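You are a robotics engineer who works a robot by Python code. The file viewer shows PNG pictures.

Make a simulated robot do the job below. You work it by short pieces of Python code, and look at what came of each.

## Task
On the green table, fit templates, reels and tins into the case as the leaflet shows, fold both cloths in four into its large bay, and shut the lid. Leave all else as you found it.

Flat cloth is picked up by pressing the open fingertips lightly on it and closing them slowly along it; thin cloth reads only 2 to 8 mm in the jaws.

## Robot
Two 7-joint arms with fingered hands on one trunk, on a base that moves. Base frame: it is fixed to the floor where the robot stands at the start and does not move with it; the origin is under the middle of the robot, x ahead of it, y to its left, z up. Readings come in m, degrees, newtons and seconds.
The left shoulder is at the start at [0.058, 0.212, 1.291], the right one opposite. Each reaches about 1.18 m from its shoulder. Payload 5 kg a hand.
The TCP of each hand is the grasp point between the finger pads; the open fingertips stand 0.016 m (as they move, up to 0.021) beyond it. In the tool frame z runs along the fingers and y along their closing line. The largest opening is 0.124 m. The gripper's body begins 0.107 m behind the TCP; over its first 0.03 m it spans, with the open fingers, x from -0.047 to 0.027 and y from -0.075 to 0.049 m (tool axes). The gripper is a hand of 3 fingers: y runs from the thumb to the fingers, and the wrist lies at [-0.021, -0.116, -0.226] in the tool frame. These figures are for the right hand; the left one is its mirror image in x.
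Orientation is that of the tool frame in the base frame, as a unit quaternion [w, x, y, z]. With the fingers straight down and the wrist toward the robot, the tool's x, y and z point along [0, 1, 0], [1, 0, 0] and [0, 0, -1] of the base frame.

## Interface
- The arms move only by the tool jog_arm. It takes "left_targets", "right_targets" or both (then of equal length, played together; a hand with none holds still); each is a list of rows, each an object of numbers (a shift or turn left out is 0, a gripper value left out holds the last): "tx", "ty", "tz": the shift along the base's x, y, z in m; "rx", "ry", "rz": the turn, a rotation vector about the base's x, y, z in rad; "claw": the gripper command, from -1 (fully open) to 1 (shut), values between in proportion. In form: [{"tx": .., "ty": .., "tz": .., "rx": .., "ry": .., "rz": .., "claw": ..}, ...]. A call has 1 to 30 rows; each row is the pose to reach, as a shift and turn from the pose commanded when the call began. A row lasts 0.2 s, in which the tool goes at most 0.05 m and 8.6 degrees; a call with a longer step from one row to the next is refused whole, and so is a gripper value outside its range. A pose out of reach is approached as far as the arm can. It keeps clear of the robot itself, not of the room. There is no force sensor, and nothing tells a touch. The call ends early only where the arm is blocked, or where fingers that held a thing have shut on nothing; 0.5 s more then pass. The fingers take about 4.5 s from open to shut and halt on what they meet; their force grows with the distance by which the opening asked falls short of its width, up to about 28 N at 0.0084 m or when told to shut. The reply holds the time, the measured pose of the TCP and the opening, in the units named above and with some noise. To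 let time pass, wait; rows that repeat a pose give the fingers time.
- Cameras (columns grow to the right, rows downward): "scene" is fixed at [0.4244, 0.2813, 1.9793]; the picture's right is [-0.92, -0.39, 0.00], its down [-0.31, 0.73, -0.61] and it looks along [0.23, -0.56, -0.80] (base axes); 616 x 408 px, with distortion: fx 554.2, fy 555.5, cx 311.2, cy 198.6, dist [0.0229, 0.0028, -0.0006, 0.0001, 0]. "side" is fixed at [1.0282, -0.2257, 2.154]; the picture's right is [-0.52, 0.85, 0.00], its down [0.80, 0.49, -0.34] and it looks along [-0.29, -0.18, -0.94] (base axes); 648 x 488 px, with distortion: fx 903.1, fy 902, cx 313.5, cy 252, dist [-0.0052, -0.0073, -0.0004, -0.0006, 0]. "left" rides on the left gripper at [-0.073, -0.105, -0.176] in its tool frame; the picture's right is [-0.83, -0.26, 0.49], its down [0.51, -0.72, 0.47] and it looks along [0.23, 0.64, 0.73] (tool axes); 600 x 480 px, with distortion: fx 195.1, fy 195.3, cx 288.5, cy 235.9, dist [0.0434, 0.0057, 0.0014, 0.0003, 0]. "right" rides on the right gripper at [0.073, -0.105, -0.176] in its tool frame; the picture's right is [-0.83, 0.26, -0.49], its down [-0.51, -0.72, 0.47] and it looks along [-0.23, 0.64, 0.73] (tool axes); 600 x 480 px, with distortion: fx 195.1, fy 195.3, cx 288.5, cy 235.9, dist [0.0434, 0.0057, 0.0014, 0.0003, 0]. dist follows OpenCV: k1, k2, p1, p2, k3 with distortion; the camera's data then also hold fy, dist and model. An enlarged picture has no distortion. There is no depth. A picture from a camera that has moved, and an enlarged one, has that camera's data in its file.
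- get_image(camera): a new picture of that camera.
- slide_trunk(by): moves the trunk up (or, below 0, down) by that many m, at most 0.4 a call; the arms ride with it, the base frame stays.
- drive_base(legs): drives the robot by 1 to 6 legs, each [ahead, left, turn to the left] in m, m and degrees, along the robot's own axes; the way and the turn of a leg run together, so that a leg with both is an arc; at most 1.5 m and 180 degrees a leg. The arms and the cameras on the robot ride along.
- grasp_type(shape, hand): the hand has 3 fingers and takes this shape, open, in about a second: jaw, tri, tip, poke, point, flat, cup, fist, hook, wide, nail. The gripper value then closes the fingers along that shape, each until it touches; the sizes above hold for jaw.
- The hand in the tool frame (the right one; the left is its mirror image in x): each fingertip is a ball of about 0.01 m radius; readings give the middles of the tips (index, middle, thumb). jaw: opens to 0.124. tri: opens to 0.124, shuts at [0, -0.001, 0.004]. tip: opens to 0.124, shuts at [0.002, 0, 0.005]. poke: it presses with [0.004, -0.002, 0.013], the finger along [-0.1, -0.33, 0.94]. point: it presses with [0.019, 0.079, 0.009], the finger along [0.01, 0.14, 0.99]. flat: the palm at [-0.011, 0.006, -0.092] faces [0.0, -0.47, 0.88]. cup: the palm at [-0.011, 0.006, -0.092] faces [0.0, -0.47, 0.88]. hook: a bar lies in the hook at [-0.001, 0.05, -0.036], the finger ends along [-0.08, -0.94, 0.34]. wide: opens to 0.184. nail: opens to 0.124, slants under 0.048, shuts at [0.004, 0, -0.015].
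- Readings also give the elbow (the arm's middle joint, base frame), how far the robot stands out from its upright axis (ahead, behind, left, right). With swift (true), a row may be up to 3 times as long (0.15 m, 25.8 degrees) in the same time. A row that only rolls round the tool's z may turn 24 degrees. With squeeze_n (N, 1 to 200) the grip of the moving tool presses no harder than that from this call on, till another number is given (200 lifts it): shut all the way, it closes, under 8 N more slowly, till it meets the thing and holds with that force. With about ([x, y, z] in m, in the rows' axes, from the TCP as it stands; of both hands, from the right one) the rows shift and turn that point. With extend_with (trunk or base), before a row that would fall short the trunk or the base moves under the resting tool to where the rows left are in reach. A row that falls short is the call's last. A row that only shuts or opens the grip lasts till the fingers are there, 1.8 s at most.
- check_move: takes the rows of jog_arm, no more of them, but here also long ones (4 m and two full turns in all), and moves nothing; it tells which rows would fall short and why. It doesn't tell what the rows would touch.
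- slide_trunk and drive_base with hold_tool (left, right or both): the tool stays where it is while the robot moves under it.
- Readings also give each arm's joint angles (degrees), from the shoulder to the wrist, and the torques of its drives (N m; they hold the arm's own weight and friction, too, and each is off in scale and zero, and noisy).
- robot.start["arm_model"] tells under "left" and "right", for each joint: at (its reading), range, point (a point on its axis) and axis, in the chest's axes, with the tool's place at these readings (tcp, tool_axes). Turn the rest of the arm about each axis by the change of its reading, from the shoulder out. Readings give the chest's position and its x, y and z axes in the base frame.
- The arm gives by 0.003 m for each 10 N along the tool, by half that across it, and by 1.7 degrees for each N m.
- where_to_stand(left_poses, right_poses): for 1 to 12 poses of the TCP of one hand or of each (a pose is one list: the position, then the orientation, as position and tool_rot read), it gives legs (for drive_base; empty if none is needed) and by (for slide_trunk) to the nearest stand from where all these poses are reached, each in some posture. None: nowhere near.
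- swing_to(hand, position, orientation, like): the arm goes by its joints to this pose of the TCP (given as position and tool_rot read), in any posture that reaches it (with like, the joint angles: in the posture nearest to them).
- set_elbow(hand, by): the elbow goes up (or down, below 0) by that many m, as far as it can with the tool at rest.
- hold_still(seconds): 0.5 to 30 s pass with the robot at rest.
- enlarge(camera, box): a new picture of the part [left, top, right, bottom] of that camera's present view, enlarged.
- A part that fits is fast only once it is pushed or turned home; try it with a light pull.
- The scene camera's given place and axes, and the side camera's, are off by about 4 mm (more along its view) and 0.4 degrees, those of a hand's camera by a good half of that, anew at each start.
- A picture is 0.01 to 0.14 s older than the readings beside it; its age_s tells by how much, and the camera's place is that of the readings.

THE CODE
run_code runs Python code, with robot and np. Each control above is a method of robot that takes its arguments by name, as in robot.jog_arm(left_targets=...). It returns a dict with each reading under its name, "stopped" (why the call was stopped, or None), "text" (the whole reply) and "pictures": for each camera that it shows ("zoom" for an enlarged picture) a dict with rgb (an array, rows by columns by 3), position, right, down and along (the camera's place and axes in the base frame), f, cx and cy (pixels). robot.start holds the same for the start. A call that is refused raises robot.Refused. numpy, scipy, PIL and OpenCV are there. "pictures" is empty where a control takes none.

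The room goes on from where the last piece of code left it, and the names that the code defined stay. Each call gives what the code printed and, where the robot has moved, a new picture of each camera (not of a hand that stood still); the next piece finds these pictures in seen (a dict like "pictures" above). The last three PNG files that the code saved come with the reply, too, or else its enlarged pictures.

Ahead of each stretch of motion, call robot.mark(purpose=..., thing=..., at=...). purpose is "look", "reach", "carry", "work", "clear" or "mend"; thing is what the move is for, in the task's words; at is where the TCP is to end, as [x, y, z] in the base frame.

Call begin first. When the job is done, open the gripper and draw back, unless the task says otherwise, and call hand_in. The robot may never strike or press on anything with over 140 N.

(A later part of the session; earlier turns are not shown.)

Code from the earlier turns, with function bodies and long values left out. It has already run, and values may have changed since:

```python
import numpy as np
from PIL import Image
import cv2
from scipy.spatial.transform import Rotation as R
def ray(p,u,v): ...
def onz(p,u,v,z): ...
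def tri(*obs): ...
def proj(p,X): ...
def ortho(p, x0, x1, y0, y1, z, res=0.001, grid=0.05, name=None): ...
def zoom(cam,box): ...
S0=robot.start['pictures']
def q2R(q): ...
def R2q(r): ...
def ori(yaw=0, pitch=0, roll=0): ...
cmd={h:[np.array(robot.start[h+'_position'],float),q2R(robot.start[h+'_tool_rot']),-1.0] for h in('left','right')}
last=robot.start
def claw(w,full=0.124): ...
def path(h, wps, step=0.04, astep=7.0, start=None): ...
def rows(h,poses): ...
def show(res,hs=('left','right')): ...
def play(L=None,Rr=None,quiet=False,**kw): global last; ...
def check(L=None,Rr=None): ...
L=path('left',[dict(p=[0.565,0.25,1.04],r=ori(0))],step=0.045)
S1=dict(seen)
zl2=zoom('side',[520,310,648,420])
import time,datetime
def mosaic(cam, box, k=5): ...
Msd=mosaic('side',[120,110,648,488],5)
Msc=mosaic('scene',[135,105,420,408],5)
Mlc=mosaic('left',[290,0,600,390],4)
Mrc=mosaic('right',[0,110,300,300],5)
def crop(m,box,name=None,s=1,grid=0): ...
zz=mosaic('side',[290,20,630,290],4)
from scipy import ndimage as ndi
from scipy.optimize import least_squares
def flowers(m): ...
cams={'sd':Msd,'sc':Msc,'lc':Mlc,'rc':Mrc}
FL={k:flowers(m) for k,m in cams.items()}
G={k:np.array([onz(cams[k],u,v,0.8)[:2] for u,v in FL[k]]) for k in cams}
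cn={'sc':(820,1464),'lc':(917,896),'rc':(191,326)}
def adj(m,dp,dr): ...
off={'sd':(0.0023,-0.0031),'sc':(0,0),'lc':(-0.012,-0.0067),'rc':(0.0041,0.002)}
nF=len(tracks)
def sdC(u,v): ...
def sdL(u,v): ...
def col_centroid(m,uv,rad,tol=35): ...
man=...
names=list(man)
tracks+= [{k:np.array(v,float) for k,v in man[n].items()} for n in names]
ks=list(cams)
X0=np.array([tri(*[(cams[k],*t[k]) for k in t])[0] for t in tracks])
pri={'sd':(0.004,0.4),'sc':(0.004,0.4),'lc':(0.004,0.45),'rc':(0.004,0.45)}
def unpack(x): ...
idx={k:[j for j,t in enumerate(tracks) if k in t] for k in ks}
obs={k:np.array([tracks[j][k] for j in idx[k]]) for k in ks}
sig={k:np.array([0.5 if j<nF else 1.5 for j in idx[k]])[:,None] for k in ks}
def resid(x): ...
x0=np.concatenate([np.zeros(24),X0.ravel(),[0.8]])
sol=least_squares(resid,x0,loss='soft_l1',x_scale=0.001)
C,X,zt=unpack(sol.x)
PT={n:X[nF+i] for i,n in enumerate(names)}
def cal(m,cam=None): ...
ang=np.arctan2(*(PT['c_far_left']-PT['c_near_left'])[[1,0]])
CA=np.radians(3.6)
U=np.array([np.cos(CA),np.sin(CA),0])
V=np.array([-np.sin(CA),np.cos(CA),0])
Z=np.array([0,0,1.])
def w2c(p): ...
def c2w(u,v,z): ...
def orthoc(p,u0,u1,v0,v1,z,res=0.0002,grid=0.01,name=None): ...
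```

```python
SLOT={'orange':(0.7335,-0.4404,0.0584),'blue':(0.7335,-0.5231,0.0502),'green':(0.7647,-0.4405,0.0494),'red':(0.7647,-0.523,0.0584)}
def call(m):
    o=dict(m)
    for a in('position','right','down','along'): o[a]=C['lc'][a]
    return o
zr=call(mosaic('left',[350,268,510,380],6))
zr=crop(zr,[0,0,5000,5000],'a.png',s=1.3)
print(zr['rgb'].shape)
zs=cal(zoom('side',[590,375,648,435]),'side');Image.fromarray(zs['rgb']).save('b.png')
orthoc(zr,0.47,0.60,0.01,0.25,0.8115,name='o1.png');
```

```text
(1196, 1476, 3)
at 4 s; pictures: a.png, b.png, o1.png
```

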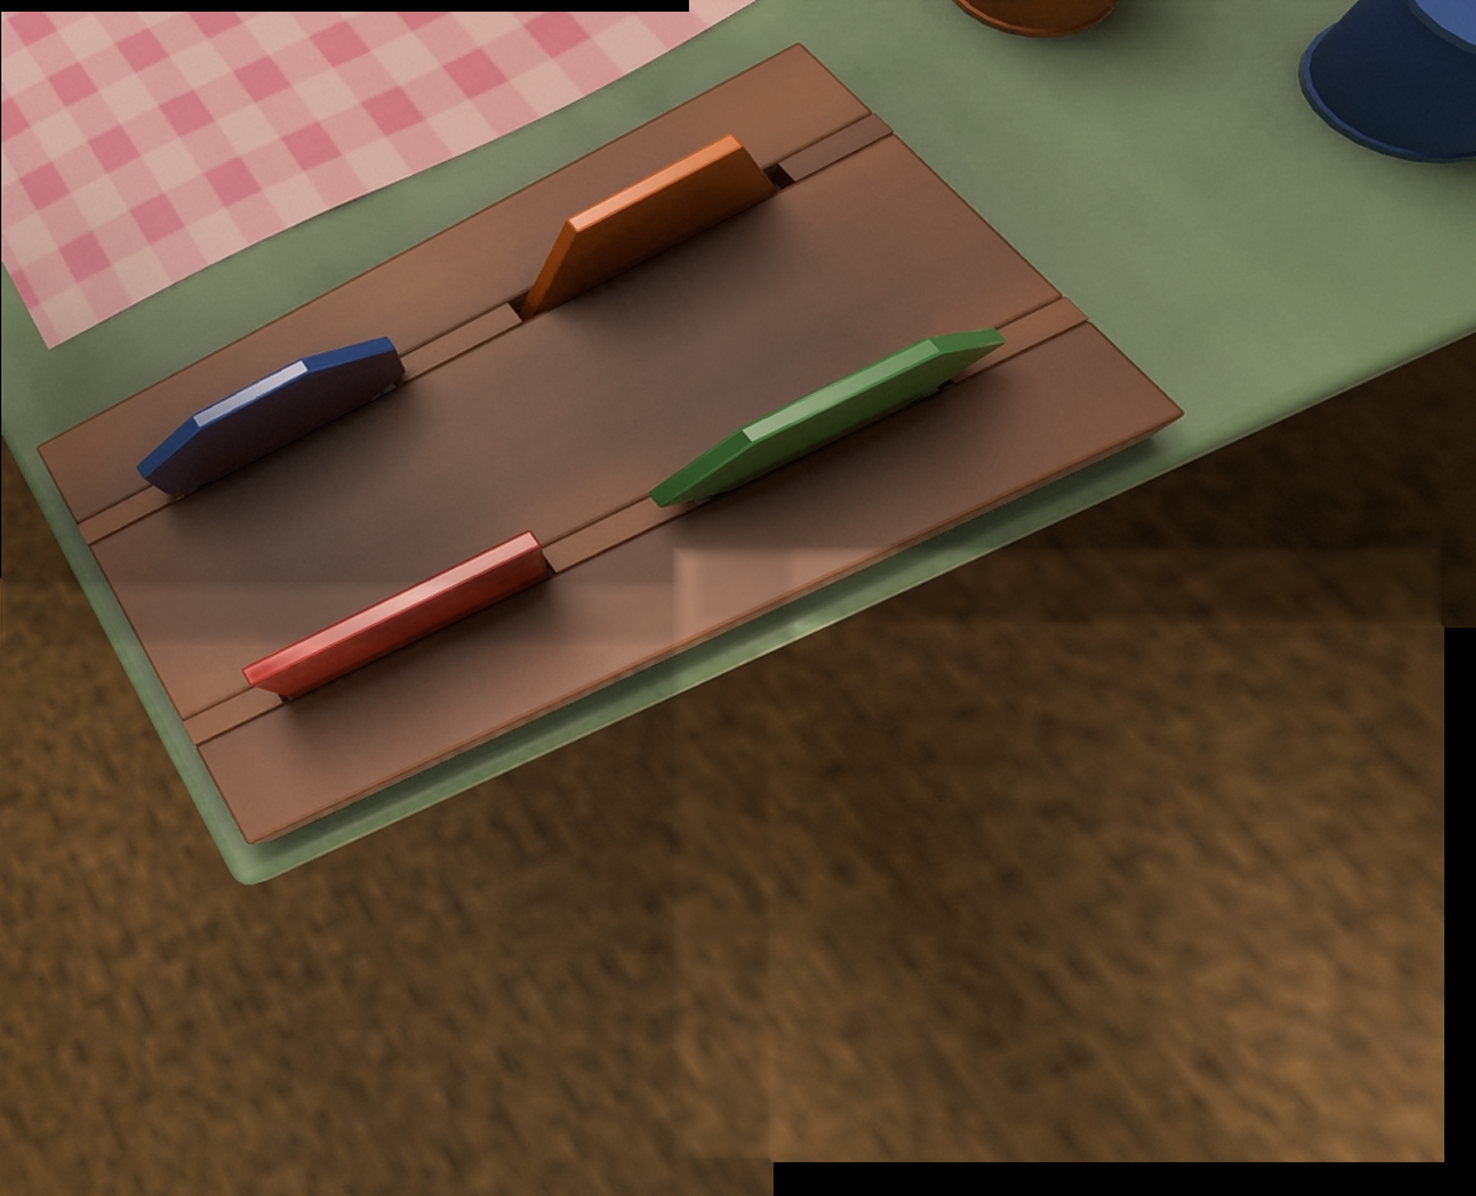

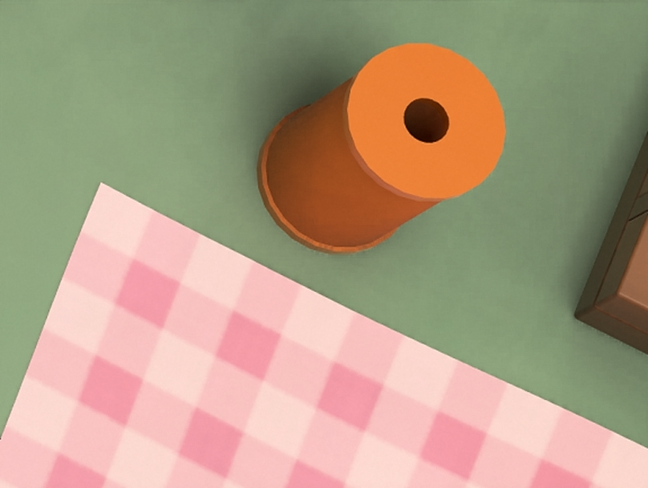

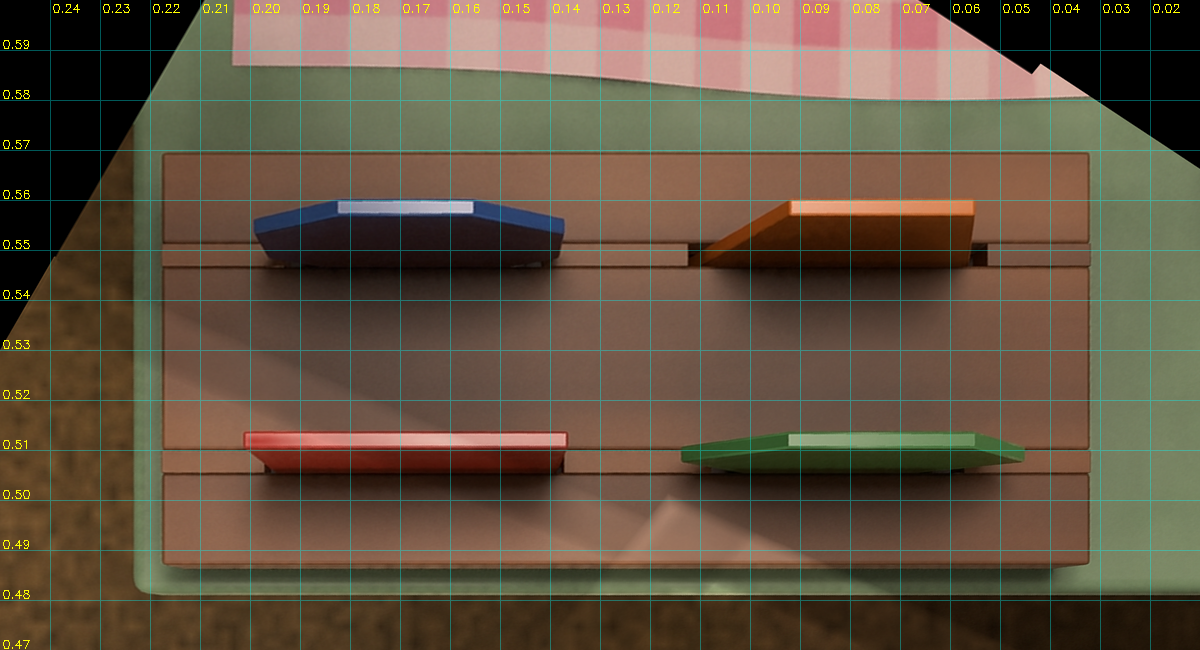

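```python
print(w2c(tri((zr,799,43),(zs,616,294))[0]),tri((zr,799,43),(zs,616,294))[1])
print('bottom corner',w2c(onz(zs,575,316,0.7975)),w2c(onz(zs,575,316,0.7965)))
cp=w2c(C['lc']['position']);print('cam',cp)
def rk(col,row,z):  # pixel in the last ortho (z=0.8115) -> case frame at height z
    p=np.array([0.60-0.0002*row,0.25-0.0002*col,0.8115]);return cp+(p-cp)*(z-cp[2])/(0.8115-cp[2])
for z in(0.8115,0.8135,0.8155):
    print(z,'orange slot',rk(688,243,z),rk(987,266,z),'red slot',rk(265,449,z),rk(564,473,z))
for z in(0.845,0.85,0.855,0.86):
    print(z,'orange',rk(790,200,z),rk(974,215,z),'blue',rk(338,200,z),rk(474,215,z))
    print('   red',rk(244,432,z),rk(567,447,z),'green',rk(788,432,z),rk(975,447,z))
```

```text
[0.567  0.0353 0.8212] [0.0, 0.0]
bottom corner [0.5666 0.0358 0.7975] [0.5663 0.036  0.7965]
cam [0.4735 0.1536 1.2177]
0.8115 orange slot [0.5514 0.1124 0.8115] [0.5468 0.0526 0.8115] red slot [0.5102 0.197  0.8115] [0.5054 0.1372 0.8115]
0.8135 orange slot [0.551  0.1126 0.8135] [0.5464 0.0531 0.8135] red slot [0.51   0.1968 0.8135] [0.5052 0.1373 0.8135]
0.8155 orange slot [0.5506 0.1128 0.8155] [0.5461 0.0536 0.8155] red slot [0.5098 0.1966 0.8155] [0.5051 0.1374 0.8155]
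0.845 orange [0.5529 0.0971 0.845 ] [0.5501 0.0633 0.845 ] blue [0.5529 0.18   0.845 ] [0.5501 0.1551 0.845 ]
   red [0.5103 0.1973 0.845 ] [0.5075 0.138  0.845 ] green [0.5103 0.0974 0.845 ] [0.5075 0.0631 0.845 ]
0.85 orange [0.5518 0.0978 0.85  ] [0.5491 0.0645 0.85  ] blue [0.5518 0.1797 0.85  ] [0.5491 0.155  0.85  ]
   red [0.5098 0.1967 0.85  ] [0.5071 0.1382 0.85  ] green [0.5098 0.0982 0.85  ] [0.5071 0.0643 0.85  ]
0.855 orange [0.5507 0.0986 0.855 ] [0.5481 0.0657 0.855 ] blue [0.5507 0.1793 0.855 ] [0.5481 0.155  0.855 ]
   red [0.5093 0.1961 0.855 ] [0.5066 0.1384 0.855 ] green [0.5093 0.0989 0.855 ] [0.5066 0.0656 0.855 ]
0.86 orange [0.5497 0.0993 0.86  ] [0.547  0.0669 0.86  ] blue [0.5497 0.179  0.86  ] [0.547 0.155 0.86 ]
   red [0.5088 0.1955 0.86  ] [0.5062 0.1386 0.86  ] green [0.5088 0.0997 0.86  ] [0.5062 0.0668 0.86  ]
at 4 s; pictures: none, as the robot has not moved
```

```python
X1,e=tri((C['sc'],395,275),(S0['left'],487,150));print('wainscot/door',X1,w2c(X1),e)
for uv in((556,318),(395,275)): print(w2c(onz(C['sc'],*uv,X1[2])))
for uv in(sdC(130,575),sdC(0,790)): print('side',w2c(onz(C['sd'],*uv,X1[2])))
print('room corner floor',w2c(onz(C['lc'],277,467,0)),w2c(onz(C['lc'],378,520,0)),w2c(onz(C['lc'],450,553,0)))
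# white cabinet
X2,e=tri((S0['left'],218,433),(S1['left'],252,355));print('cabinet corner',X2,e)
a=zoom('left',[0,300,300,480]);b=zoom('scene',[380,0,616,260]);c=zoom('side',[290,0,648,270])
```

```text
wainscot/door [ 1.1181 -0.634   0.7146] [ 1.0761 -0.703   0.7146] [0.0008, 0.0008]
[ 0.9714 -0.7021  0.7146]
[ 1.0763 -0.7021  0.7146]
side [ 0.8818 -0.6608  0.7146]
side [ 0.9593 -0.6611  0.7146]
room corner floor [ 2.3164 -0.6202  0.    ] [ 1.939  -0.6309  0.    ] [ 1.7349 -0.6448  0.    ]
cabinet corner [0.7822 1.0526 0.0442] [0.0017, 0.0017]
at 4 s; pictures: 090_zoom.png, 091_zoom.png, 092_zoom.png
```

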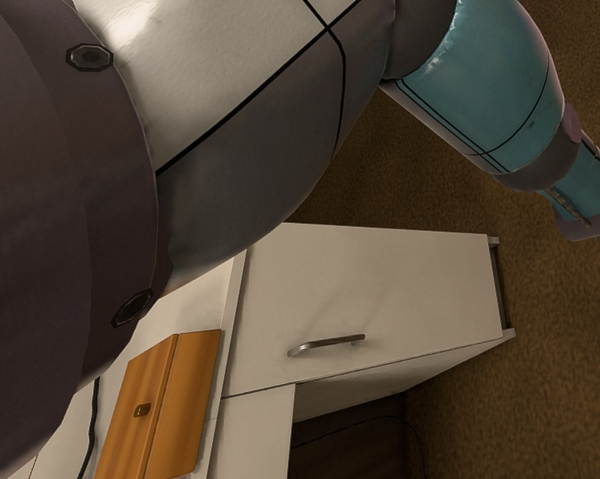

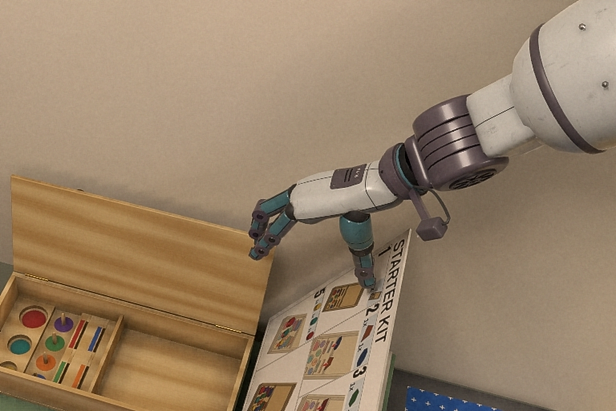

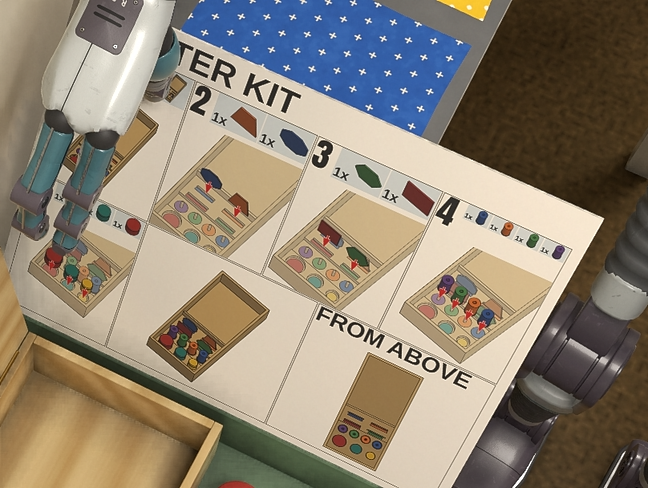

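```python
AM=robot.start['arm_model']
def chest(res=None):
    res=res or last
    return np.array(res['chest position']),np.array(res['chest axes']).T
def fk(h,q,ch=None):
    cpos,cR=ch or chest();m=AM[h]
    Rm=np.eye(3);t=np.zeros(3);pts=[];axs=[]
    for i in range(7):
        p=np.array(m['point'][i]);a=np.array(m['axis'][i]);a=a/np.linalg.norm(a)
        pts.append(Rm@p+t);axs.append(Rm@a)
        Ri=R.from_rotvec(a*np.radians(q[i]-m['at'][i])).as_matrix()
        t=Rm@(p-Ri@p)+t;Rm=Rm@Ri
    tcp=Rm@np.array(m['tcp'])+t;T=Rm@np.array(m['tool_axes']).T
    return cR@tcp+cpos,R.from_matrix(cR@T),np.array(pts)@cR.T+cpos,np.array(axs)@cR.T
for h in('left','right'):
    p,r,pts,axs=fk(h,last[h+'_joint angles']);print(p,last[h+'_position'],R2q(r),pts[3],last[h+'_elbow'])
def ik_track(h,q,poses,ch=None,W=None,sub=3):
    q=np.array(q,float);out=[];rg=np.array(AM[h]['range']);W=np.ones(7) if W is None else np.array(W,float)
    for pt,rt,*_ in poses:
        for it in range(25):
            p,r,pts,axs=fk(h,q,ch)
            e=np.concatenate([pt-p,(rt*r.inv()).as_rotvec()])
            if np.linalg.norm(e)<1e-4: break
            s=min(1,0.015/max(np.linalg.norm(e[:3]),1e-9),0.05/max(np.linalg.norm(e[3:]),1e-9));e=e*s
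            J=np.vstack([np.cross(axs,p-pts).T,axs.T]);w=W.copy()
            for _ in range(3):
                dq=np.degrees(w*(J.T@np.linalg.solve((J*w)@J.T+1e-5*np.eye(6),e)))
                bad=((q+dq<rg[:,0])|(q+dq>rg[:,1]))&(w>0)
                if not bad.any(): break
                w[bad]=0
            q=np.clip(q+dq,rg[:,0],rg[:,1])
        out.append(q.copy())
    return np.array(out)
qs=ik_track('left',robot.start['left_joint angles'],L)
print(qs[-1].round(1),last['left_joint angles'],fk('left',qs[-1])[2][3])
```

```text
[0.5646 0.2516 1.0409] [0.5646, 0.251, 1.0404] [-0.0008701950088795645, 0.7061691287900348, 0.7080426444242662, -0.0001340942276669432] [0.2296 0.6562 1.2367] [0.2302, 0.6559, 1.2359]
[ 0.4752 -0.5055  1.1049] [0.4748, -0.5058, 1.1044] [-0.0013479210343989492, 0.707831784108295, 0.7063620291303367, 0.005003230738860585] [ 0.0528 -0.5297  1.6505] [0.0532, -0.53, 1.6508]
[ 91.4  71.9 -71.3 138.2  51.1 -78.6  67.3] [90.7, 72.0, -70.3, 138.2, 51.3, -78.9, 67.1] [0.2308 0.6559 1.2382]
at 4 s; pictures: none, as the robot has not moved
```

```python
def oc(yaw=0,pitch=0,roll=0): return R.from_euler('z',CA)*ori(yaw,pitch,roll)
def rectdist(P,o,a,b):
    la,lb=np.linalg.norm(a),np.linalg.norm(b);d=P-o
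    s=np.clip(d@a/la**2,0,1);t=np.clip(d@b/lb**2,0,1)
    return np.linalg.norm(d-s[:,None]*a-t[:,None]*b,axis=1)
def spheres(h,q,ch=None):
    p,r,pts,axs=fk(h,q,ch);S=[];sx=1 if h=='right' else -1
    for t in np.linspace(0.3,1,5): S.append((*(pts[1]+(pts[3]-pts[1])*t),0.085,0))
    for t in np.linspace(0,1,10): S.append((*(pts[3]+(pts[5]-pts[3])*t),0.085 if t<0.6 else 0.085-(t-0.6)/0.4*0.033,1))
    for l,rad in(([-0.021,-0.116,-0.226],0.05),([-0.015,-0.075,-0.18],0.04),([-0.012,-0.04,-0.145],0.035),([-0.01,0.0,-0.12],0.035),([-0.01,0.02,-0.11],0.035),([0.073,-0.105,-0.176],0.022)):
        S.append((*(p+r.apply(np.array(l)*[sx,1,1])),rad,2))
    return np.array(S)
LID=[np.array([0.4955,-0.5755,0.868]),np.array([0.406,0,0]),np.array([0,-0.0325,0.182])]
def clear(h,q,ch=None):
    S=spheres(h,q,ch);P=w2c(S[:,:3]);rad=S[:,3]
    wall=(P[:,1]+0.64-rad).min()
    leaf=(rectdist(P,np.array([0.4814,-0.197,0.865]),np.array([-0.152,0,0.261]),np.array([0,-0.43,0]))-rad).min()
    lid=(rectdist(P,*LID)-rad).min()
    tab=(rectdist(P,np.array([0.47,-0.6,0.87]),np.array([0.45,0,0]),np.array([0,0.82,0]))-rad).min()
    return np.array([wall,leaf,lid,tab])
def sim(h,poses,q=None,ch=None,verbose=False):
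    q=last[h+'_joint angles'] if q is None else q
    qs=ik_track(h,q,poses,ch);cl=np.array([clear(h,x,ch) for x in qs]);rg=np.array(AM[h]['range'])
    err=max(np.linalg.norm(fk(h,x,ch)[0]-p[0]) for x,p in zip(qs,poses))
    mg=np.minimum(qs-rg[:,0],rg[:,1]-qs).min(0)
    print(h,'min clear wall/leaf/lid/table',cl.min(0).round(3),'end',cl[-1].round(3),'err %.4f'%err,'limit margin',mg.min().round(0),'j',mg.argmin()+1,'q',qs[-1].round(0),'elbow',fk(h,qs[-1],ch)[2][3].round(2))
    if verbose: print(cl.round(3))
    return qs[-1]
print(clear('right',last['right_joint angles']))
st=cmd['right'];q=None
for wp in [c2w(0.56,-0.2,1.08),c2w(0.547,0.083,0.93),c2w(0.547,0.083,0.86),c2w(0.547,0.083,0.93),c2w(0.7335,-0.44,0.93),c2w(0.7335,-0.44,0.86),c2w(0.7335,-0.44,0.93),c2w(0.547,0.167,0.93),c2w(0.7335,-0.523,0.93),c2w(0.7335,-0.523,0.86),c2w(0.507,0.167,0.86),c2w(0.803,-0.542,0.86),c2w(0.556,-0.35,0.9),c2w(0.556,-0.35,0.83),c2w(0.853,-0.53,0.85)]:
    P=path('right',[dict(p=wp,r=oc())],start=st);print(w2c(wp));q=sim('right',P,q);st=P[-1]
```

```text
[0.013  0.1078 0.1443 0.31  ]
[ 0.56 -0.2   1.08]
right min clear wall/leaf/lid/table [-0.069  0.112  0.156  0.285] end [0.026 0.161 0.38  0.285] err 0.0000 limit margin 3.0 j 4 q [-14. 139.  29. 138.  57. -47. 100.] elbow [ 0.3  -0.51  1.57]
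[0.547 0.083 0.93 ]
right min clear wall/leaf/lid/table [0.05  0.067 0.203 0.163] end [0.081 0.067 0.203 0.163] err 0.1062 limit margin 0.0 j 2 q [-65. 147.  71. 132.  43. -81. 104.] elbow [ 0.48 -0.45  1.3 ]
[0.547 0.083 0.86 ]
right min clear wall/leaf/lid/table [0.079 0.047 0.198 0.112] end [0.079 0.047 0.198 0.112] err 0.1275 limit margin 0.0 j 2 q [-65. 147.  63. 131.  37. -76. 108.] elbow [ 0.48 -0.45  1.3 ]
[0.547 0.083 0.93 ]
right min clear wall/leaf/lid/table [0.08  0.056 0.201 0.136] end [0.081 0.067 0.203 0.162] err 0.1159 limit margin 0.0 j 2 q [-65. 147.  71. 132.  42. -81. 104.] elbow [ 0.48 -0.45  1.3 ]
[ 0.7335 -0.44    0.93  ]
right min clear wall/leaf/lid/table [-0.092  0.06   0.102  0.135] end [-0.092  0.061  0.102  0.135] err 0.0720 limit margin 0.0 j 2 q [-56. 116.  58. 101.  61. -39.  50.] elbow [ 0.29 -0.63  1.32]
[ 0.7335 -0.44    0.86  ]
right min clear wall/leaf/lid/table [-0.088  0.029  0.057  0.065] end [-0.084  0.029  0.057  0.065] err 0.0000 limit margin 3.0 j 1 q [-63. 118.  57.  98.  54. -34.  56.] elbow [ 0.31 -0.62  1.29]
[ 0.7335 -0.44    0.93  ]
right min clear wall/leaf/lid/table [-0.092  0.045  0.079  0.1  ] end [-0.092  0.061  0.102  0.135] err 0.0000 limit margin 7.0 j 1 q [-56. 116.  58. 101.  61. -39.  50.] elbow [ 0.29 -0.63  1.32]
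[0.547 0.167 0.93 ]
right min clear wall/leaf/lid/table [-0.088  0.061  0.116  0.135] end [0.074 0.076 0.206 0.18 ] err 0.1908 limit margin 1.0 j 2 q [-64. 146.  73. 133.  44. -80. 103.] elbow [ 0.47 -0.45  1.31]
[ 0.7335 -0.523   0.93  ]
right min clear wall/leaf/lid/table [-0.105  0.051  0.037  0.135] end [-0.105  0.053  0.037  0.135] err 0.1552 limit margin 1.0 j 2 q [-55. 112.  56.  95.  71. -35.  36.] elbow [ 0.26 -0.64  1.32]
[ 0.7335 -0.523   0.86  ]
right min clear wall/leaf/lid/table [-0.101  0.023  0.017  0.065] end [-0.096  0.023  0.017  0.065] err 0.0000 limit margin 5.0 j 1 q [-61. 115.  55.  92.  65. -29.  41.] elbow [ 0.28 -0.63  1.3 ]
[0.507 0.167 0.86 ]
right min clear wall/leaf/lid/table [-0.097  0.013  0.036  0.065] end [0.069 0.036 0.191 0.13 ] err 0.2116 limit margin 0.0 j 1 q [-66. 145.  66. 135.  37. -79. 108.] elbow [ 0.47 -0.46  1.29]
[ 0.803 -0.542  0.86 ]
right min clear wall/leaf/lid/table [-0.058  0.037  0.005  0.065] end [-0.049  0.085  0.005  0.065] err 0.1786 limit margin 0.0 j 1 q [-55. 127.  40.  78.  87. -19.  30.] elbow [ 0.36 -0.58  1.33]
[ 0.556 -0.35   0.9  ]
right min clear wall/leaf/lid/table [-0.119 -0.011  0.028  0.07 ] end [-0.119 -0.011  0.162  0.105] err 0.0000 limit margin 14.0 j 4 q [-49. 107.  44. 130.  35. -49.  77.] elbow [ 0.22 -0.66  1.32]
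[ 0.556 -0.35   0.83 ]
right min clear wall/leaf/lid/table [-0.114 -0.046  0.13   0.035] end [-0.109 -0.046  0.13   0.035] err 0.0000 limit margin 8.0 j 1 q [-58. 111.  44. 125.  24. -46.  86.] elbow [ 0.25 -0.65  1.3 ]
[ 0.853 -0.53   0.85 ]
right min clear wall/leaf/lid/table [-0.105 -0.032  0.01   0.037] end [-0.007  0.107  0.01   0.055] err 0.0000 limit margin 9.0 j 1 q [-57. 135.  38.  69. 104. -17.  19.] elbow [ 0.41 -0.54  1.33]
at 4 s; pictures: none, as the robot has not moved
```

```python
def rod(a,th):
    K=np.array([[0,-a[2],a[1]],[a[2],0,-a[0]],[-a[1],a[0],0]])
    return np.eye(3)+np.sin(th)[:,None,None]*K+(1-np.cos(th))[:,None,None]*(K@K)
AMn={h:dict(at=np.array(AM[h]['at']),rg=np.array(AM[h]['range']),pt=np.array(AM[h]['point']),ax=np.array(AM[h]['axis'])/np.linalg.norm(AM[h]['axis'],axis=1)[:,None],tcp=np.array(AM[h]['tcp']),T=R.from_matrix(np.array(AM[h]['tool_axes']).T).as_matrix()) for h in AM}
def bfk(h,Q,ch):
    m=AMn[h];n=len(Q);Rm=np.tile(ch[1],(n,1,1));t=np.tile(ch[0],(n,1));pts=np.zeros((n,7,3));axs=np.zeros((n,7,3))
    for i in range(7):
        p=m['pt'][i];pts[:,i]=Rm@p+t;axs[:,i]=Rm@m['ax'][i]
        Rm=Rm@rod(m['ax'][i],np.radians(Q[:,i]-m['at'][i]));t=pts[:,i]-Rm@p
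    return Rm@m['tcp']+t,Rm@m['T'],pts,axs
def bik(h,Q,P,Rt,ch,iters=60,smax=0.06):
    Q=Q.copy();rg=AMn[h]['rg']
    for it in range(iters):
        p,T,pts,axs=bfk(h,Q,ch)
        er=R.from_matrix(Rt@T.transpose(0,2,1)).as_rotvec();ep=P-p
        s=np.minimum(1,np.minimum(smax/np.maximum(np.linalg.norm(ep,axis=1),1e-9),4*smax/np.maximum(np.linalg.norm(er,axis=1),1e-9)))
        e=np.concatenate([ep,er],1)*s[:,None]
        if np.abs(e).max()<1e-4: break
        J=np.concatenate([np.cross(axs,p[:,None]-pts),axs],2).transpose(0,2,1);w=np.ones_like(Q)
        for _ in range(2):
            Jw=J*w[:,None];dq=np.degrees((Jw.transpose(0,2,1)@np.linalg.solve(Jw@J.transpose(0,2,1)+2e-4*np.eye(6),e[...,None]))[...,0])
            w[(Q+dq<rg[:,0])|(Q+dq>rg[:,1])]=0
        Q=np.clip(Q+dq,rg[:,0],rg[:,1])
    p,T,pts,axs=bfk(h,Q,ch)
    return Q,np.linalg.norm(P-p,axis=1)+0.2*np.linalg.norm(R.from_matrix(Rt@T.transpose(0,2,1)).as_rotvec(),axis=1)
HS=np.array([[-0.021,-0.116,-0.226,0.05],[-0.015,-0.075,-0.18,0.04],[-0.012,-0.04,-0.145,0.035],[-0.01,0.0,-0.12,0.035],[-0.01,0.02,-0.11,0.035],[0.073,-0.105,-0.176,0.022]])
def bsph(h,Q,ch):
    p,T,pts,axs=bfk(h,Q,ch);sx=1 if h=='right' else -1
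    t1=np.linspace(0.3,1,5);t2=np.linspace(0,1,10)
    S=np.concatenate([pts[:,1,None]+(pts[:,3]-pts[:,1])[:,None]*t1[None,:,None],pts[:,3,None]+(pts[:,5]-pts[:,3])[:,None]*t2[None,:,None],p[:,None]+(T@(HS[:,:3]*[sx,1,1]).T).transpose(0,2,1)],1)
    rad=np.concatenate([np.full(5,0.09),np.where(t2<0.6,0.085,0.085-(t2-0.6)/0.4*0.033),HS[:,3]])
    return S,rad
def bclear(h,Q,ch):
    S,rad=bsph(h,Q,ch);n=len(Q);P=w2c(S.reshape(-1,3))
    f=lambda d:(d.reshape(n,-1)-rad).min(1)
    return np.stack([f(P[:,1]+0.64),f(rectdist(P,np.array([0.4814,-0.197,0.865]),np.array([-0.152,0,0.261]),np.array([0,-0.43,0]))),f(rectdist(P,*LID)),f(rectdist(P,np.array([0.47,-0.6,0.87]),np.array([0.45,0,0]),np.array([0,0.82,0])))],1)
CH0=chest(robot.start)
def chb(x,y,hd,dz=0):
    Rz=R.from_euler('z',hd,degrees=True).as_matrix();return Rz@CH0[0]+[x,y,dz],Rz@CH0[1]
key=[(0.547,0.083,0.86,0),(0.507,0.167,0.86,0),(0.507,0.083,0.93,0),(0.7335,-0.44,0.856,0),(0.765,-0.523,0.856,0),(0.803,-0.542,0.86,0),(0.537,-0.154,0.85,-20),(0.553,-0.34,0.83,-40),(0.853,-0.533,0.84,-35),(0.6,-0.48,0.83,-40)]
rng=np.random.default_rng(0)
def survey(h,key,ch,n=60):
    rg=AMn[h]['rg'];out=[]
    Q=np.concatenate([rng.uniform([0,0,-110,60,-90,-80,-90],[160,90,60,130,130,80,130],(n,7)) for k in key])
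    P=np.repeat([c2w(*k[:3]) for k in key],n,0);Rt=np.repeat([oc(*k[3:]).as_matrix() for k in key],n,0)
    Q,e=bik(h,Q,P,Rt,ch);cl=bclear(h,Q,ch)[:,:2].min(1);mg=np.minimum(Q-rg[:,0],rg[:,1]-Q).min(1)
    sc=np.where((e<0.002)&(mg>3),cl,-1).reshape(len(key),n)
    return sc,Q.reshape(len(key),n,7)
t0=time.time()
for x,y,hd in[(0,0,0),(0,0.1,0),(0,0.2,0),(0.05,0.2,0),(0.1,0.25,0),(0.05,0.2,-15),(0.1,0.25,-20),(0.1,0.3,-30),(0.05,0.15,15)]:
    sc,Q=survey('right',key,chb(x,y,hd));print((x,y,hd),sc.max(1).round(2),(sc>0.03).mean(1).round(2))
print(time.time()-t0)
print('toes',onz(C['sd'],*sdL(1050,1065),0.03),onz(C['sd'],*sdL(1350,1230),0.03),'stand corner',w2c(tri((C['sd'],*sdL(912,1033)),(C['sc'],1143,1266))[0]))
```

```text
(0, 0, 0) [ 0.16  0.19  0.16  0.13  0.04  0.02  0.   -0.03  0.05  0.03] [0.22 0.42 0.22 0.03 0.02 0.   0.   0.   0.02 0.02]
(0, 0.1, 0) [ 0.18  0.23  0.18  0.09  0.04  0.02  0.02 -0.04  0.05  0.06] [0.15 0.25 0.13 0.07 0.05 0.   0.   0.   0.08 0.02]
(0, 0.2, 0) [ 0.17  0.25 -1.    0.13  0.04  0.02  0.03  0.02  0.05  0.06] [0.22 0.28 0.   0.25 0.23 0.   0.   0.   0.08 0.08]
(0.05, 0.2, 0) [ 0.17  0.25 -1.    0.13  0.04  0.02  0.03  0.02  0.05  0.06] [0.23 0.43 0.   0.2  0.25 0.   0.   0.   0.08 0.1 ]
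(0.1, 0.25, 0) [-1.   -1.   -1.    0.13  0.04  0.02 -1.    0.02  0.05  0.06] [0.   0.   0.   0.13 0.27 0.   0.   0.   0.33 0.08]
(0.05, 0.2, -15) [ 0.21  0.29  0.2   0.08  0.04  0.02  0.03  0.    0.05 -0.03] [0.3  0.45 0.33 0.12 0.2  0.   0.   0.   0.2  0.  ]
(0.1, 0.25, -20) [ 0.21  0.29 -1.    0.13  0.04  0.02  0.03  0.01  0.05  0.03] [0.27 0.4  0.   0.18 0.15 0.   0.   0.   0.18 0.03]
(0.1, 0.3, -30) [ 0.21  0.29 -1.    0.05  0.04 -1.    0.03 -0.03 -1.    0.06] [0.35 0.43 0.   0.07 0.07 0.   0.02 0.   0.   0.02]
(0.05, 0.15, 15) [-1.   -1.   -1.    0.13  0.04  0.02 -1.    0.02  0.05  0.06] [0.   0.   0.   0.33 0.3  0.   0.   0.   0.32 0.12]
1.6217725276947021
toes [ 0.1252 -0.0798  0.03  ] [0.1248 0.1234 0.03  ] stand corner [ 0.4756 -0.2115  0.834 ]
at 4 s; pictures: none, as the robot has not moved
```

```python
def bclear(h,Q,ch,sel=slice(None)):
    S,rad=bsph(h,Q,ch);S=S[:,sel];rad=rad[sel];n=len(Q);P=w2c(S.reshape(-1,3))
    f=lambda d:(d.reshape(n,-1)-rad).min(1)
    return np.stack([f(P[:,1]+0.64),f(rectdist(P,np.array([0.4814,-0.197,0.865]),np.array([-0.152,0,0.261]),np.array([0,-0.43,0]))),f(rectdist(P,*LID)),f(rectdist(P,np.array([0.47,-0.6,0.87]),np.array([0.45,0,0]),np.array([0,0.82,0])))],1)
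seq=[(0.547,0.083,0.86,0),(0.547,0.083,0.93,0),(0.7335,-0.44,0.93,0),(0.7335,-0.44,0.856,0),(0.7335,-0.44,0.93,0),(0.507,0.167,0.93,0),(0.507,0.167,0.86,0),(0.507,0.083,0.86,0),(0.507,0.083,0.93,0),(0.765,-0.523,0.93,0),(0.765,-0.523,0.856,0),(0.765,-0.523,0.93,0),
 (0.537,-0.154,0.92,-20),(0.537,-0.154,0.85,-20),(0.537,-0.154,0.93,-20),(0.803,-0.542,0.93,0),(0.803,-0.542,0.86,0),(0.803,-0.542,0.93,0),(0.553,-0.34,0.91,-45),(0.553,-0.34,0.83,-45),(0.553,-0.34,0.92,-45),(0.853,-0.533,0.92,-35),(0.853,-0.533,0.84,-35),(0.853,-0.533,0.93,-35),(0.61,-0.48,0.93,-45),(0.61,-0.48,0.83,-45)]
def seqposes(seq,step=0.06): 
    st=[c2w(*seq[0][:3]),oc(*seq[0][3:]),0]
    return [st]+path('right',[dict(p=c2w(*k[:3]),r=oc(*k[3:])) for k in seq[1:]],step=step,astep=12,start=st)
def evalseq(h,poses,ch,n=50):
    rg=AMn[h]['rg'];Q=rng.uniform([-20,0,-130,60,-120,-90,-120],[165,100,100,130,150,90,150],(n,7))
    Q,e=bik(h,Q,np.tile(poses[0][0],(n,1)),np.tile(poses[0][1].as_matrix(),(n,1,1)),ch);ok=e<0.002
    if not ok.any(): return None
    Q=Q[ok];Q0=Q.copy();n=len(Q);cl=np.ones((n,4));mg=np.full(n,99.);em=np.zeros(n)
    for p,r,_ in poses:
        Q,e=bik(h,Q,np.tile(p,(n,1)),np.tile(r.as_matrix(),(n,1,1)),ch,iters=8,smax=0.025)
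        cl=np.minimum(cl,bclear(h,Q,ch,slice(0,13)));mg=np.minimum(mg,np.minimum(Q-rg[:,0],rg[:,1]-Q).min(1));em=np.maximum(em,e)
    return Q0,cl,mg,em
PS=seqposes(seq);t0=time.time();out=[]
for x in(-0.03,0.03,0.08):
  for y in(0.12,0.2,0.28):
    for hd in(0,-12,-24):
      for dz in(0,0.07):
        o=evalseq('right',PS,chb(x,y,hd,dz),n=40)
        if o is None: continue
        Q0,cl,mg,em=o;s=np.where(em<0.002,cl[:,:2].min(1),-1);i=s.argmax()
        if s[i]>0.0: print((x,y,hd,dz),'best',cl[i].round(2),'mg',mg[i].round(0),Q0[i].round(0),'n good',(s>0.04).sum())
print(time.time()-t0)
```

```text
16.75333285331726
at 4 s; pictures: none, as the robot has not moved
```

```python
for b in[(0.0,0.2,0,0),(0.03,0.2,-12,0),(0.03,0.28,-24,0.07),(0.0,0.12,0,0.07)]:
    o=evalseq('right',PS,chb(*b),n=40);Q0,cl,mg,em=o
    i=np.argsort(-(cl[:,:2].min(1)-em))[:4]
    print(b);print(np.c_[Q0[i].round(0),cl[i].round(2),mg[i].round(0),em[i].round(3)])
```

```text
(0.0, 0.2, 0, 0)
[[ 102.      46.    -111.     133.      27.     -77.      97.       0.03    -0.06     0.03     0.17     2.       0.   ]
 [ 101.      47.    -110.     133.      27.     -77.      97.       0.03    -0.06     0.03     0.17     2.       0.   ]
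 [ -55.     146.      42.     133.      28.     -66.     119.       0.04    -0.03     0.04     0.18     0.       0.028]
 [  88.      49.     -95.     133.      25.     -81.      88.       0.03    -0.07     0.03     0.16     2.       0.   ]]
(0.03, 0.2, -12, 0)
[[ 125.     21.   -135.    131.     29.    -64.    119.      0.04   -0.04    0.03    0.17    0.      0.  ]
 [ 105.     33.   -114.    131.     28.    -75.     98.      0.03   -0.05    0.03    0.17    2.      0.  ]
 [ 104.     33.   -113.    131.     28.    -76.     97.      0.03   -0.05    0.03    0.17    4.      0.  ]
 [  96.     35.   -104.    131.     26.    -79.     90.      0.03   -0.07    0.03    0.16    4.      0.  ]]
(0.03, 0.28, -24, 0.07)
[[ 104.      28.    -121.     122.      23.     -61.      93.       0.08    -0.04     0.07     0.17     0.       0.049]
 [  83.      34.     -97.     122.      22.     -69.      72.       0.08    -0.07     0.07     0.17     9.       0.049]
 [  74.      34.     -88.     122.      20.     -72.      64.       0.08    -0.07     0.07     0.16     8.       0.049]
 [  80.      34.     -94.     122.      21.     -70.      70.       0.08    -0.07     0.07     0.17     9.       0.049]]
(0.0, 0.12, 0, 0.07)
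[[ 105.     30.   -122.    124.     24.    -76.    112.     -0.01   -0.02    0.04    0.18    0.      0.  ]
 [ 107.     29.   -124.    124.     25.    -75.    114.     -0.01   -0.02    0.04    0.18    0.      0.  ]
 [  93.     35.   -109.    124.     21.    -80.    101.     -0.01   -0.03    0.03    0.18   10.      0.  ]
 [  85.     36.   -100.    124.     19.    -83.     94.     -0.02   -0.05    0.03    0.16   10.      0.  ]]
at 4 s; pictures: none, as the robot has not moved
```

```python
def trace(h,seq,ch,Q):
    Q=np.atleast_2d(np.array(Q,float));n=len(Q);st=[c2w(*seq[0][:3]),oc(*seq[0][3:]),0];rg=AMn[h]['rg'];res=[]
    Q,e=bik(h,Q,np.tile(st[0],(n,1)),np.tile(st[1].as_matrix(),(n,1,1)),ch,smax=0.025)
    for k in seq:
        P=path(h,[dict(p=c2w(*k[:3]),r=oc(*k[3:]))],step=0.06,astep=12,start=st);st=P[-1];cl=np.ones((n,4));em=np.zeros(n)
        for p,r,_ in P:
            Q,e=bik(h,Q,np.tile(p,(n,1)),np.tile(r.as_matrix(),(n,1,1)),ch,iters=8,smax=0.025);cl=np.minimum(cl,bclear(h,Q,ch,slice(0,13)));em=np.maximum(em,e)
        res.append((k,cl.copy(),em.copy(),Q.copy(),bfk(h,Q,ch)[2][:,3]))
    return res
for b,q in[((0.0,0.2,0,0),[102,46,-111,133,27,-77,97]),((0.03,0.2,-12,0),[105,33,-114,131,28,-75,98]),((0.03,0.2,-12,0),[40,20,-40,131,10,-75,40])]:
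    print(b)
    for k,cl,em,Q,el in trace('right',seq,chb(*b),q): print(k,cl[0].round(2),em.round(3),Q[0].round(0),el[0].round(2))
```

```text
67.  105.  -36.  -11.] [ 0.26 -0.45  1.29]
(0.765, -0.523, 0.856, 0) [0.04 0.01 0.04 0.18] [0.] [ 107.   66. -111.   63.  111.  -29.  -15.] [ 0.28 -0.43  1.26]
(0.765, -0.523, 0.93, 0) [0.04 0.02 0.06 0.21] [0.] [ 115.   69. -112.   67.  106.  -35.  -11.] [ 0.26 -0.45  1.29]
(0.537, -0.154, 0.92, -20) [ 0.06 -0.01  0.11  0.24] [0.] [ 117.   75. -119.  136.   34.  -70.   93.] [ 0.21 -0.47  1.29]
(0.537, -0.154, 0.85, -20) [ 0.07 -0.06  0.28  0.2 ] [0.] [ 111.   72. -122.  132.   25.  -66.   99.] [ 0.23 -0.46  1.27]
(0.537, -0.154, 0.93, -20) [ 0.07 -0.03  0.29  0.23] [0.] [ 119.   76. -119.  137.   35.  -71.   92.] [ 0.21 -0.47  1.29]
(0.803, -0.542, 0.93, 0) [ 0.03 -0.    0.08  0.24] [0.] [ 112.   63. -111.   56.  114.  -37.  -19.] [ 0.31 -0.42  1.28]
(0.803, -0.542, 0.86, 0) [0.03 0.01 0.03 0.18] [0.] [ 104.   60. -109.   51.  119.  -33.  -25.] [ 0.32 -0.41  1.24]
(0.803, -0.542, 0.93, 0) [0.03 0.03 0.06 0.21] [0.] [ 112.   63. -111.   56.  114.  -37.  -19.] [ 0.31 -0.42  1.28]
(0.553, -0.34, 0.91, -45) [ 0.06 -0.02  0.1   0.24] [0.] [ 127.   85. -127.  123.   39.  -70.   96.] [ 0.13 -0.49  1.29]
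(0.553, -0.34, 0.83, -45) [ 0.06 -0.06  0.23  0.18] [0.] [ 120.   80. -131.  119.   32.  -64.  105.] [ 0.17 -0.48  1.28]
(0.553, -0.34, 0.92, -45) [ 0.06 -0.04  0.24  0.22] [0.] [ 128.   85. -127.  124.   40.  -71.   94.] [ 0.13 -0.49  1.29]
(0.853, -0.533, 0.92, -35) [0.06 0.   0.12 0.24] [0.] [ 117.   54. -122.   56.   81.  -38.   46.] [ 0.36 -0.38  1.3 ]
(0.853, -0.533, 0.84, -35) [0.1  0.04 0.09 0.17] [0.] [ 109.   51. -122.   50.   83.  -32.   47.] [ 0.38 -0.36  1.25]
(0.853, -0.533, 0.93, -35) [0.1  0.06 0.1  0.21] [0.] [ 118.   55. -122.   57.   81.  -39.   46.] [ 0.36 -0.38  1.3 ]
(0.61, -0.48, 0.93, -45) [0.06 0.01 0.13 0.25] [0.] [ 132.   85. -128.  105.   49.  -58.   77.] [ 0.13 -0.49  1.29]
(0.61, -0.48, 0.83, -45) [ 0.06 -0.05  0.13  0.17] [0.] [ 123.   79. -133.  100.   41.  -49.   90.] [ 0.17 -0.48  1.29]
(0.03, 0.2, -12, 0)
(0.547, 0.083, 0.86, 0) [ 0.19 -0.    0.24  0.18] [0.] [ 105.   33. -114.  131.   28.  -75.   98.] [ 0.4  -0.33  1.22]
(0.547, 0.083, 0.93, 0) [0.19 0.02 0.25 0.21] [0.] [ 111.   34. -110.  135.   36.  -78.   96.] [ 0.4  -0.34  1.27]
(0.7335, -0.44, 0.93, 0) [0.07 0.02 0.13 0.25] [0.] [ 120.   58. -118.   83.   90.  -32.   11.] [ 0.23 -0.46  1.31]
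(0.7335, -0.44, 0.856, 0) [0.08 0.01 0.09 0.19] [0.] [ 114.   56. -119.   79.   89.  -26.   12.] [ 0.25 -0.45  1.28]
(0.7335, -0.44, 0.93, 0) [0.08 0.03 0.11 0.22] [0.] [ 120.   58. -118.   83.   90.  -32.   11.] [ 0.23 -0.46  1.31]
(0.507, 0.167, 0.93, 0) [0.07 0.02 0.16 0.24] [0.] [ 109.   22. -109.  136.   37.  -87.  106.] [ 0.46 -0.25  1.26]
(0.507, 0.167, 0.86, 0) [0.27 0.02 0.28 0.18] [0.] [ 104.   21. -115.  132.   29.  -85.  107.] [ 0.46 -0.25  1.21]
(0.507, 0.083, 0.86, 0) [ 0.19 -0.01  0.24  0.19] [0.] [ 107.   32. -118.  136.   26.  -78.  103.] [ 0.4  -0.33  1.24]
(0.507, 0.083, 0.93, 0) [0.19 0.01 0.25 0.22] [0.] [ 113.   34. -114.  140.   35.  -79.  102.] [ 0.4  -0.34  1.28]
(0.765, -0.523, 0.93, 0) [0.04 0.02 0.09 0.25] [0.] [ 117.   54. -117.   65.  110.  -34.  -12.] [ 0.27 -0.44  1.3 ]
(0.765, -0.523, 0.856, 0) [0.05 0.01 0.04 0.18] [0.] [ 109.   52. -115.   61.  113.  -29.  -16.] [ 0.28 -0.43  1.26]
(0.765, -0.523, 0.93, 0) [0.04 0.03 0.06 0.21] [0.] [ 117.   54. -117.   65.  110.  -34.  -12.] [ 0.27 -0.44  1.3 ]
(0.537, -0.154, 0.92, -20) [0.06 0.   0.12 0.25] [0.] [ 123.   59. -126.  135.   35.  -67.   98.] [ 0.23 -0.46  1.32]
(0.537, -0.154, 0.85, -20) [ 0.08 -0.05  0.28  0.2 ] [0.] [ 116.   56. -128.  131.   26.  -65.  102.] [ 0.25 -0.45  1.29]
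(0.537, -0.154, 0.93, -20) [ 0.08 -0.02  0.3   0.23] [0.] [ 125.   59. -126.  135.   36.  -67.   97.] [ 0.22 -0.46  1.33]
(0.803, -0.542, 0.93, 0) [0.03 0.01 0.08 0.24] [0.] [ 114.   48. -114.   53.  118.  -36.  -21.] [ 0.31 -0.42  1.28]
(0.803, -0.542, 0.86, 0) [0.04 0.01 0.03 0.18] [0.] [ 107.   46. -112.   49.  121.  -33.  -26.] [ 0.32 -0.4   1.24]
(0.803, -0.542, 0.93, 0) [0.03 0.03 0.06 0.21] [0.] [ 114.   48. -115.   53.  118.  -36.  -21.] [ 0.31 -0.42  1.28]
(0.553, -0.34, 0.91, -45) [0.06 0.01 0.11 0.25] [0.] [ 136.   65. -140.  122.   41.  -64.  104.] [ 0.17 -0.48  1.36]
(0.553, -0.34, 0.83, -45) [ 0.07 -0.04  0.23  0.19] [0.] [ 126.   61. -141.  118.   33.  -60.  112.] [ 0.2  -0.47  1.33]
(0.553, -0.34, 0.92, -45) [ 0.06 -0.02  0.25  0.23] [0.] [ 137.   65. -140.  122.   42.  -64.  104.] [ 0.16 -0.48  1.36]
(0.853, -0.533, 0.92, -35) [0.07 0.03 0.13 0.24] [0.] [ 119.   38. -130.   53.   90.  -35.   45.] [ 0.37 -0.37  1.31]
(0.853, -0.533, 0.84, -35) [0.11 0.05 0.09 0.17] [0.] [ 111.   35. -130.   47.   91.  -30.   45.] [ 0.39 -0.35  1.26]
(0.853, -0.533, 0.93, -35) [0.11 0.08 0.11 0.21] [0.] [ 120.   38. -130.   54.   90.  -35.   45.] [ 0.37 -0.37  1.32]
(0.61, -0.48, 0.93, -45) [0.06 0.04 0.14 0.26] [0.] [ 140.   64. -144.  103.   52.  -49.   87.] [ 0.16 -0.48  1.37]
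(0.61, -0.48, 0.83, -45) [ 0.07 -0.02  0.13  0.18] [0.] [ 128.   60. -143.   98.   43.  -44.   98.] [ 0.21 -0.47  1.34]
(0.03, 0.2, -12, 0)
(0.547, 0.083, 0.86, 0) [0.34 0.08 0.41 0.11] [0.] [ 40.  21. -46. 131.   7. -96.  38.] [ 0.17 -0.2   0.87]
(0.547, 0.083, 0.93, 0) [0.34 0.06 0.38 0.12] [0.] [  46.   18.  -44.  135.   11. -106.   38.] [ 0.22 -0.19  0.88]
(0.7335, -0.44, 0.93, 0) [ 0.13 -0.08  0.1   0.13] [0.] [ 60.  40. -16.  83.  50. -75.  -7.] [ 0.23 -0.37  1.02]
(0.7335, -0.44, 0.856, 0) [ 0.13 -0.08  0.1   0.09] [0.] [ 56.  38. -16.  79.  49. -68. -10.] [ 0.22 -0.35  0.99]
(0.7335, -0.44, 0.93, 0) [ 0.13 -0.07  0.1   0.12] [0.] [ 60.  40. -16.  83.  50. -75.  -7.] [ 0.23 -0.37  1.02]
(0.507, 0.167, 0.93, 0) [ 0.16 -0.08  0.14  0.13] [0.] [  45.   11.  -54.  136.    2. -112.   43.] [ 0.23 -0.13  0.86]
(0.507, 0.167, 0.86, 0) [0.39 0.12 0.43 0.12] [0.] [  41.   16.  -57.  132.   -1. -102.   44.] [ 0.18 -0.15  0.85]
(0.507, 0.083, 0.86, 0) [0.32 0.08 0.4  0.13] [0.] [ 39.  25. -49. 136.   6. -97.  42.] [ 0.15 -0.22  0.87]
(0.507, 0.083, 0.93, 0) [0.32 0.06 0.38 0.14] [0.] [  44.   22.  -46.  140.   11. -107.   42.] [ 0.2  -0.21  0.88]
(0.765, -0.523, 0.93, 0) [ 0.06 -0.08  0.06  0.15] [0.] [ 69.  40. -20.  65.  55. -70. -18.] [ 0.27 -0.37  1.06]
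(0.765, -0.523, 0.856, 0) [ 0.06 -0.08  0.03  0.11] [0.] [ 66.  38. -20.  61.  54. -64. -21.] [ 0.27 -0.36  1.04]
(0.765, -0.523, 0.93, 0) [ 0.06 -0.07  0.04  0.13] [0.] [ 69.  40. -20.  65.  55. -70. -18.] [ 0.27 -0.37  1.06]
(0.537, -0.154, 0.92, -20) [ 0.1  -0.08  0.08  0.15] [0.] [ 37.  39. -24. 135.  21. -97.  45.] [ 0.11 -0.33  0.93]
(0.537, -0.154, 0.85, -20) [ 0.22 -0.05  0.36  0.15] [0.] [ 32.  39. -26. 131.  16. -89.  46.] [ 0.07 -0.32  0.92]
(0.537, -0.154, 0.93, -20) [ 0.21 -0.05  0.35  0.17] [0.] [ 38.  39. -23. 135.  22. -99.  45.] [ 0.12 -0.33  0.94]
(0.803, -0.542, 0.93, 0) [ 0.05 -0.08  0.05  0.15] [0.] [ 76.  37. -22.  53.  54. -68. -24.] [ 0.31 -0.36  1.09]
(0.803, -0.542, 0.86, 0) [ 0.05 -0.07  0.02  0.12] [0.] [ 74.  35. -22.  49.  54. -63. -27.] [ 0.32 -0.34  1.07]
(0.803, -0.542, 0.93, 0) [ 0.05 -0.07  0.04  0.14] [0.] [ 76.  37. -22.  53.  54. -68. -24.] [ 0.31 -0.36  1.09]
(0.553, -0.34, 0.91, -45) [ 0.08 -0.08  0.07  0.15] [0.] [ 36.  46. -13. 122.  21. -95.  55.] [ 0.08 -0.37  0.97]
(0.553, -0.34, 0.83, -45) [ 0.18 -0.07  0.26  0.12] [0.] [ 31.  45. -15. 118.  16. -87.  56.] [ 0.06 -0.36  0.95]
(0.553, -0.34, 0.92, -45) [ 0.17 -0.07  0.27  0.16] [0.] [ 36.  46. -13. 122.  22. -96.  55.] [ 0.09 -0.38  0.97]
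(0.853, -0.533, 0.92, -35) [ 0.12 -0.08  0.11  0.13] [0.] [ 78.  30. -25.  53.  26. -67.  20.] [ 0.35 -0.32  1.08]
(0.853, -0.533, 0.84, -35) [ 0.12 -0.08  0.09  0.11] [0.] [ 75.  28. -25.  47.  25. -59.  19.] [ 0.35 -0.3   1.06]
(0.853, -0.533, 0.93, -35) [ 0.12 -0.07  0.1   0.13] [0.] [ 78.  30. -25.  54.  26. -68.  20.] [ 0.35 -0.32  1.08]
(0.61, -0.48, 0.93, -45) [ 0.12 -0.07  0.11  0.14] [0.] [ 45.  49. -12. 103.  28. -85.  44.] [ 0.12 -0.4   1.01]
(0.61, -0.48, 0.83, -45) [ 0.15 -0.07  0.14  0.11] [0.] [ 39.  47. -14.  98.  24. -76.  45.] [ 0.1  -0.38  0.98]
at 4 s; pictures: none, as the robot has not moved
```

```python
def evalseq(h,poses,ch,lo,hi,n=40):
    rg=AMn[h]['rg'];Q=rng.uniform(lo,hi,(n,7))
    Q,e=bik(h,Q,np.tile(poses[0][0],(n,1)),np.tile(poses[0][1].as_matrix(),(n,1,1)),ch);ok=e<0.002
    if not ok.any(): return None
    Q=Q[ok];Q0=Q.copy();n=len(Q);cl=np.ones((n,4));mg=np.full(n,99.);em=np.zeros(n)
    for p,r,_ in poses:
        Q,e=bik(h,Q,np.tile(p,(n,1)),np.tile(r.as_matrix(),(n,1,1)),ch,iters=8,smax=0.025)
        cl=np.minimum(cl,bclear(h,Q,ch,slice(0,13)));mg=np.minimum(mg,np.minimum(Q-rg[:,0],rg[:,1]-Q).min(1));em=np.maximum(em,e)
    return Q0,cl,mg,em
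print('tool lean check',oc(0,0,10).apply([0,0,-1]),oc(0,0,-10).apply([0,0,-1]))
LE=-10
seq=[(0.547,0.083,0.86,0,0,LE),(0.547,0.083,0.93,0,0,LE),(0.7335,-0.44,0.93,0,0,LE),(0.7335,-0.44,0.856,0,0,LE),(0.7335,-0.44,0.93,0,0,LE),(0.507,0.167,0.93,0,0,LE),(0.507,0.167,0.86,0,0,LE),(0.507,0.083,0.86,0,0,LE),(0.507,0.083,0.93,0,0,LE),(0.765,-0.523,0.93,0,0,LE),(0.765,-0.523,0.856,0,0,LE),(0.765,-0.523,0.93,0,0,LE),
 (0.537,-0.154,0.92,-30,0,LE),(0.537,-0.154,0.85,-30,0,LE),(0.537,-0.154,0.93,-30,0,LE),(0.803,-0.542,0.93,0,0,LE),(0.803,-0.542,0.86,0,0,LE),(0.803,-0.542,0.93,0,0,LE),(0.553,-0.34,0.91,-45,0,LE),(0.553,-0.34,0.83,-45,0,LE),(0.553,-0.34,0.92,-45,0,LE),(0.853,-0.533,0.92,-35,0,LE),(0.853,-0.533,0.84,-35,0,LE),(0.853,-0.533,0.93,-35,0,LE),(0.61,-0.48,0.93,-45,15,LE),(0.61,-0.48,0.83,-45,15,LE)]
PS=seqposes(seq);t0=time.time()
for x in(-0.04,0.02,0.08):
  for y in(0.15,0.22,0.3):
    for hd in(15,0,-12):
      for dz in(0,0.07):
        o=evalseq('right',PS,chb(x,y,hd,dz),[-60,110,-20,110,20,-70,30],[30,147,80,140,90,-10,130],n=30)
        if o is None: continue
        Q0,cl,mg,em=o;s=cl[:,:2].min(1)-em;i=s.argmax()
        if s[i]>-0.01: print((x,y,hd,dz),'best',cl[i].round(2),'mg',mg[i].round(0),'e',em[i].round(3),Q0[i].round(0),'n good',(s>0.03).sum())
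print(time.time()-t0)
```

```text
tool lean check [ 0.0109 -0.1733  0.9848] [-0.0109  0.1733  0.9848]
(-0.04, 0.3, 15, 0) best [0.1  0.05 0.09 0.18] mg 0.0 e 0.016 [-35. 139.   9. 136.  22. -60. 129.] n good 1
(0.02, 0.22, 15, 0.07) best [0.08 0.02 0.09 0.19] mg 0.0 e 0.022 [-54. 147.  23. 136.  22. -75. 136.] n good 0
(0.02, 0.3, 15, 0.07) best [0.09 0.06 0.09 0.2 ] mg 0.0 e 0.03 [-51. 134.  16. 137.  13. -72. 129.] n good 2
(0.08, 0.3, 15, 0.07) best [0.08 0.07 0.09 0.19] mg 0.0 e 0.073 [-60. 126.  23. 143.   8. -82. 124.] n good 0
7.778866767883301
at 4 s; pictures: none, as the robot has not moved
```

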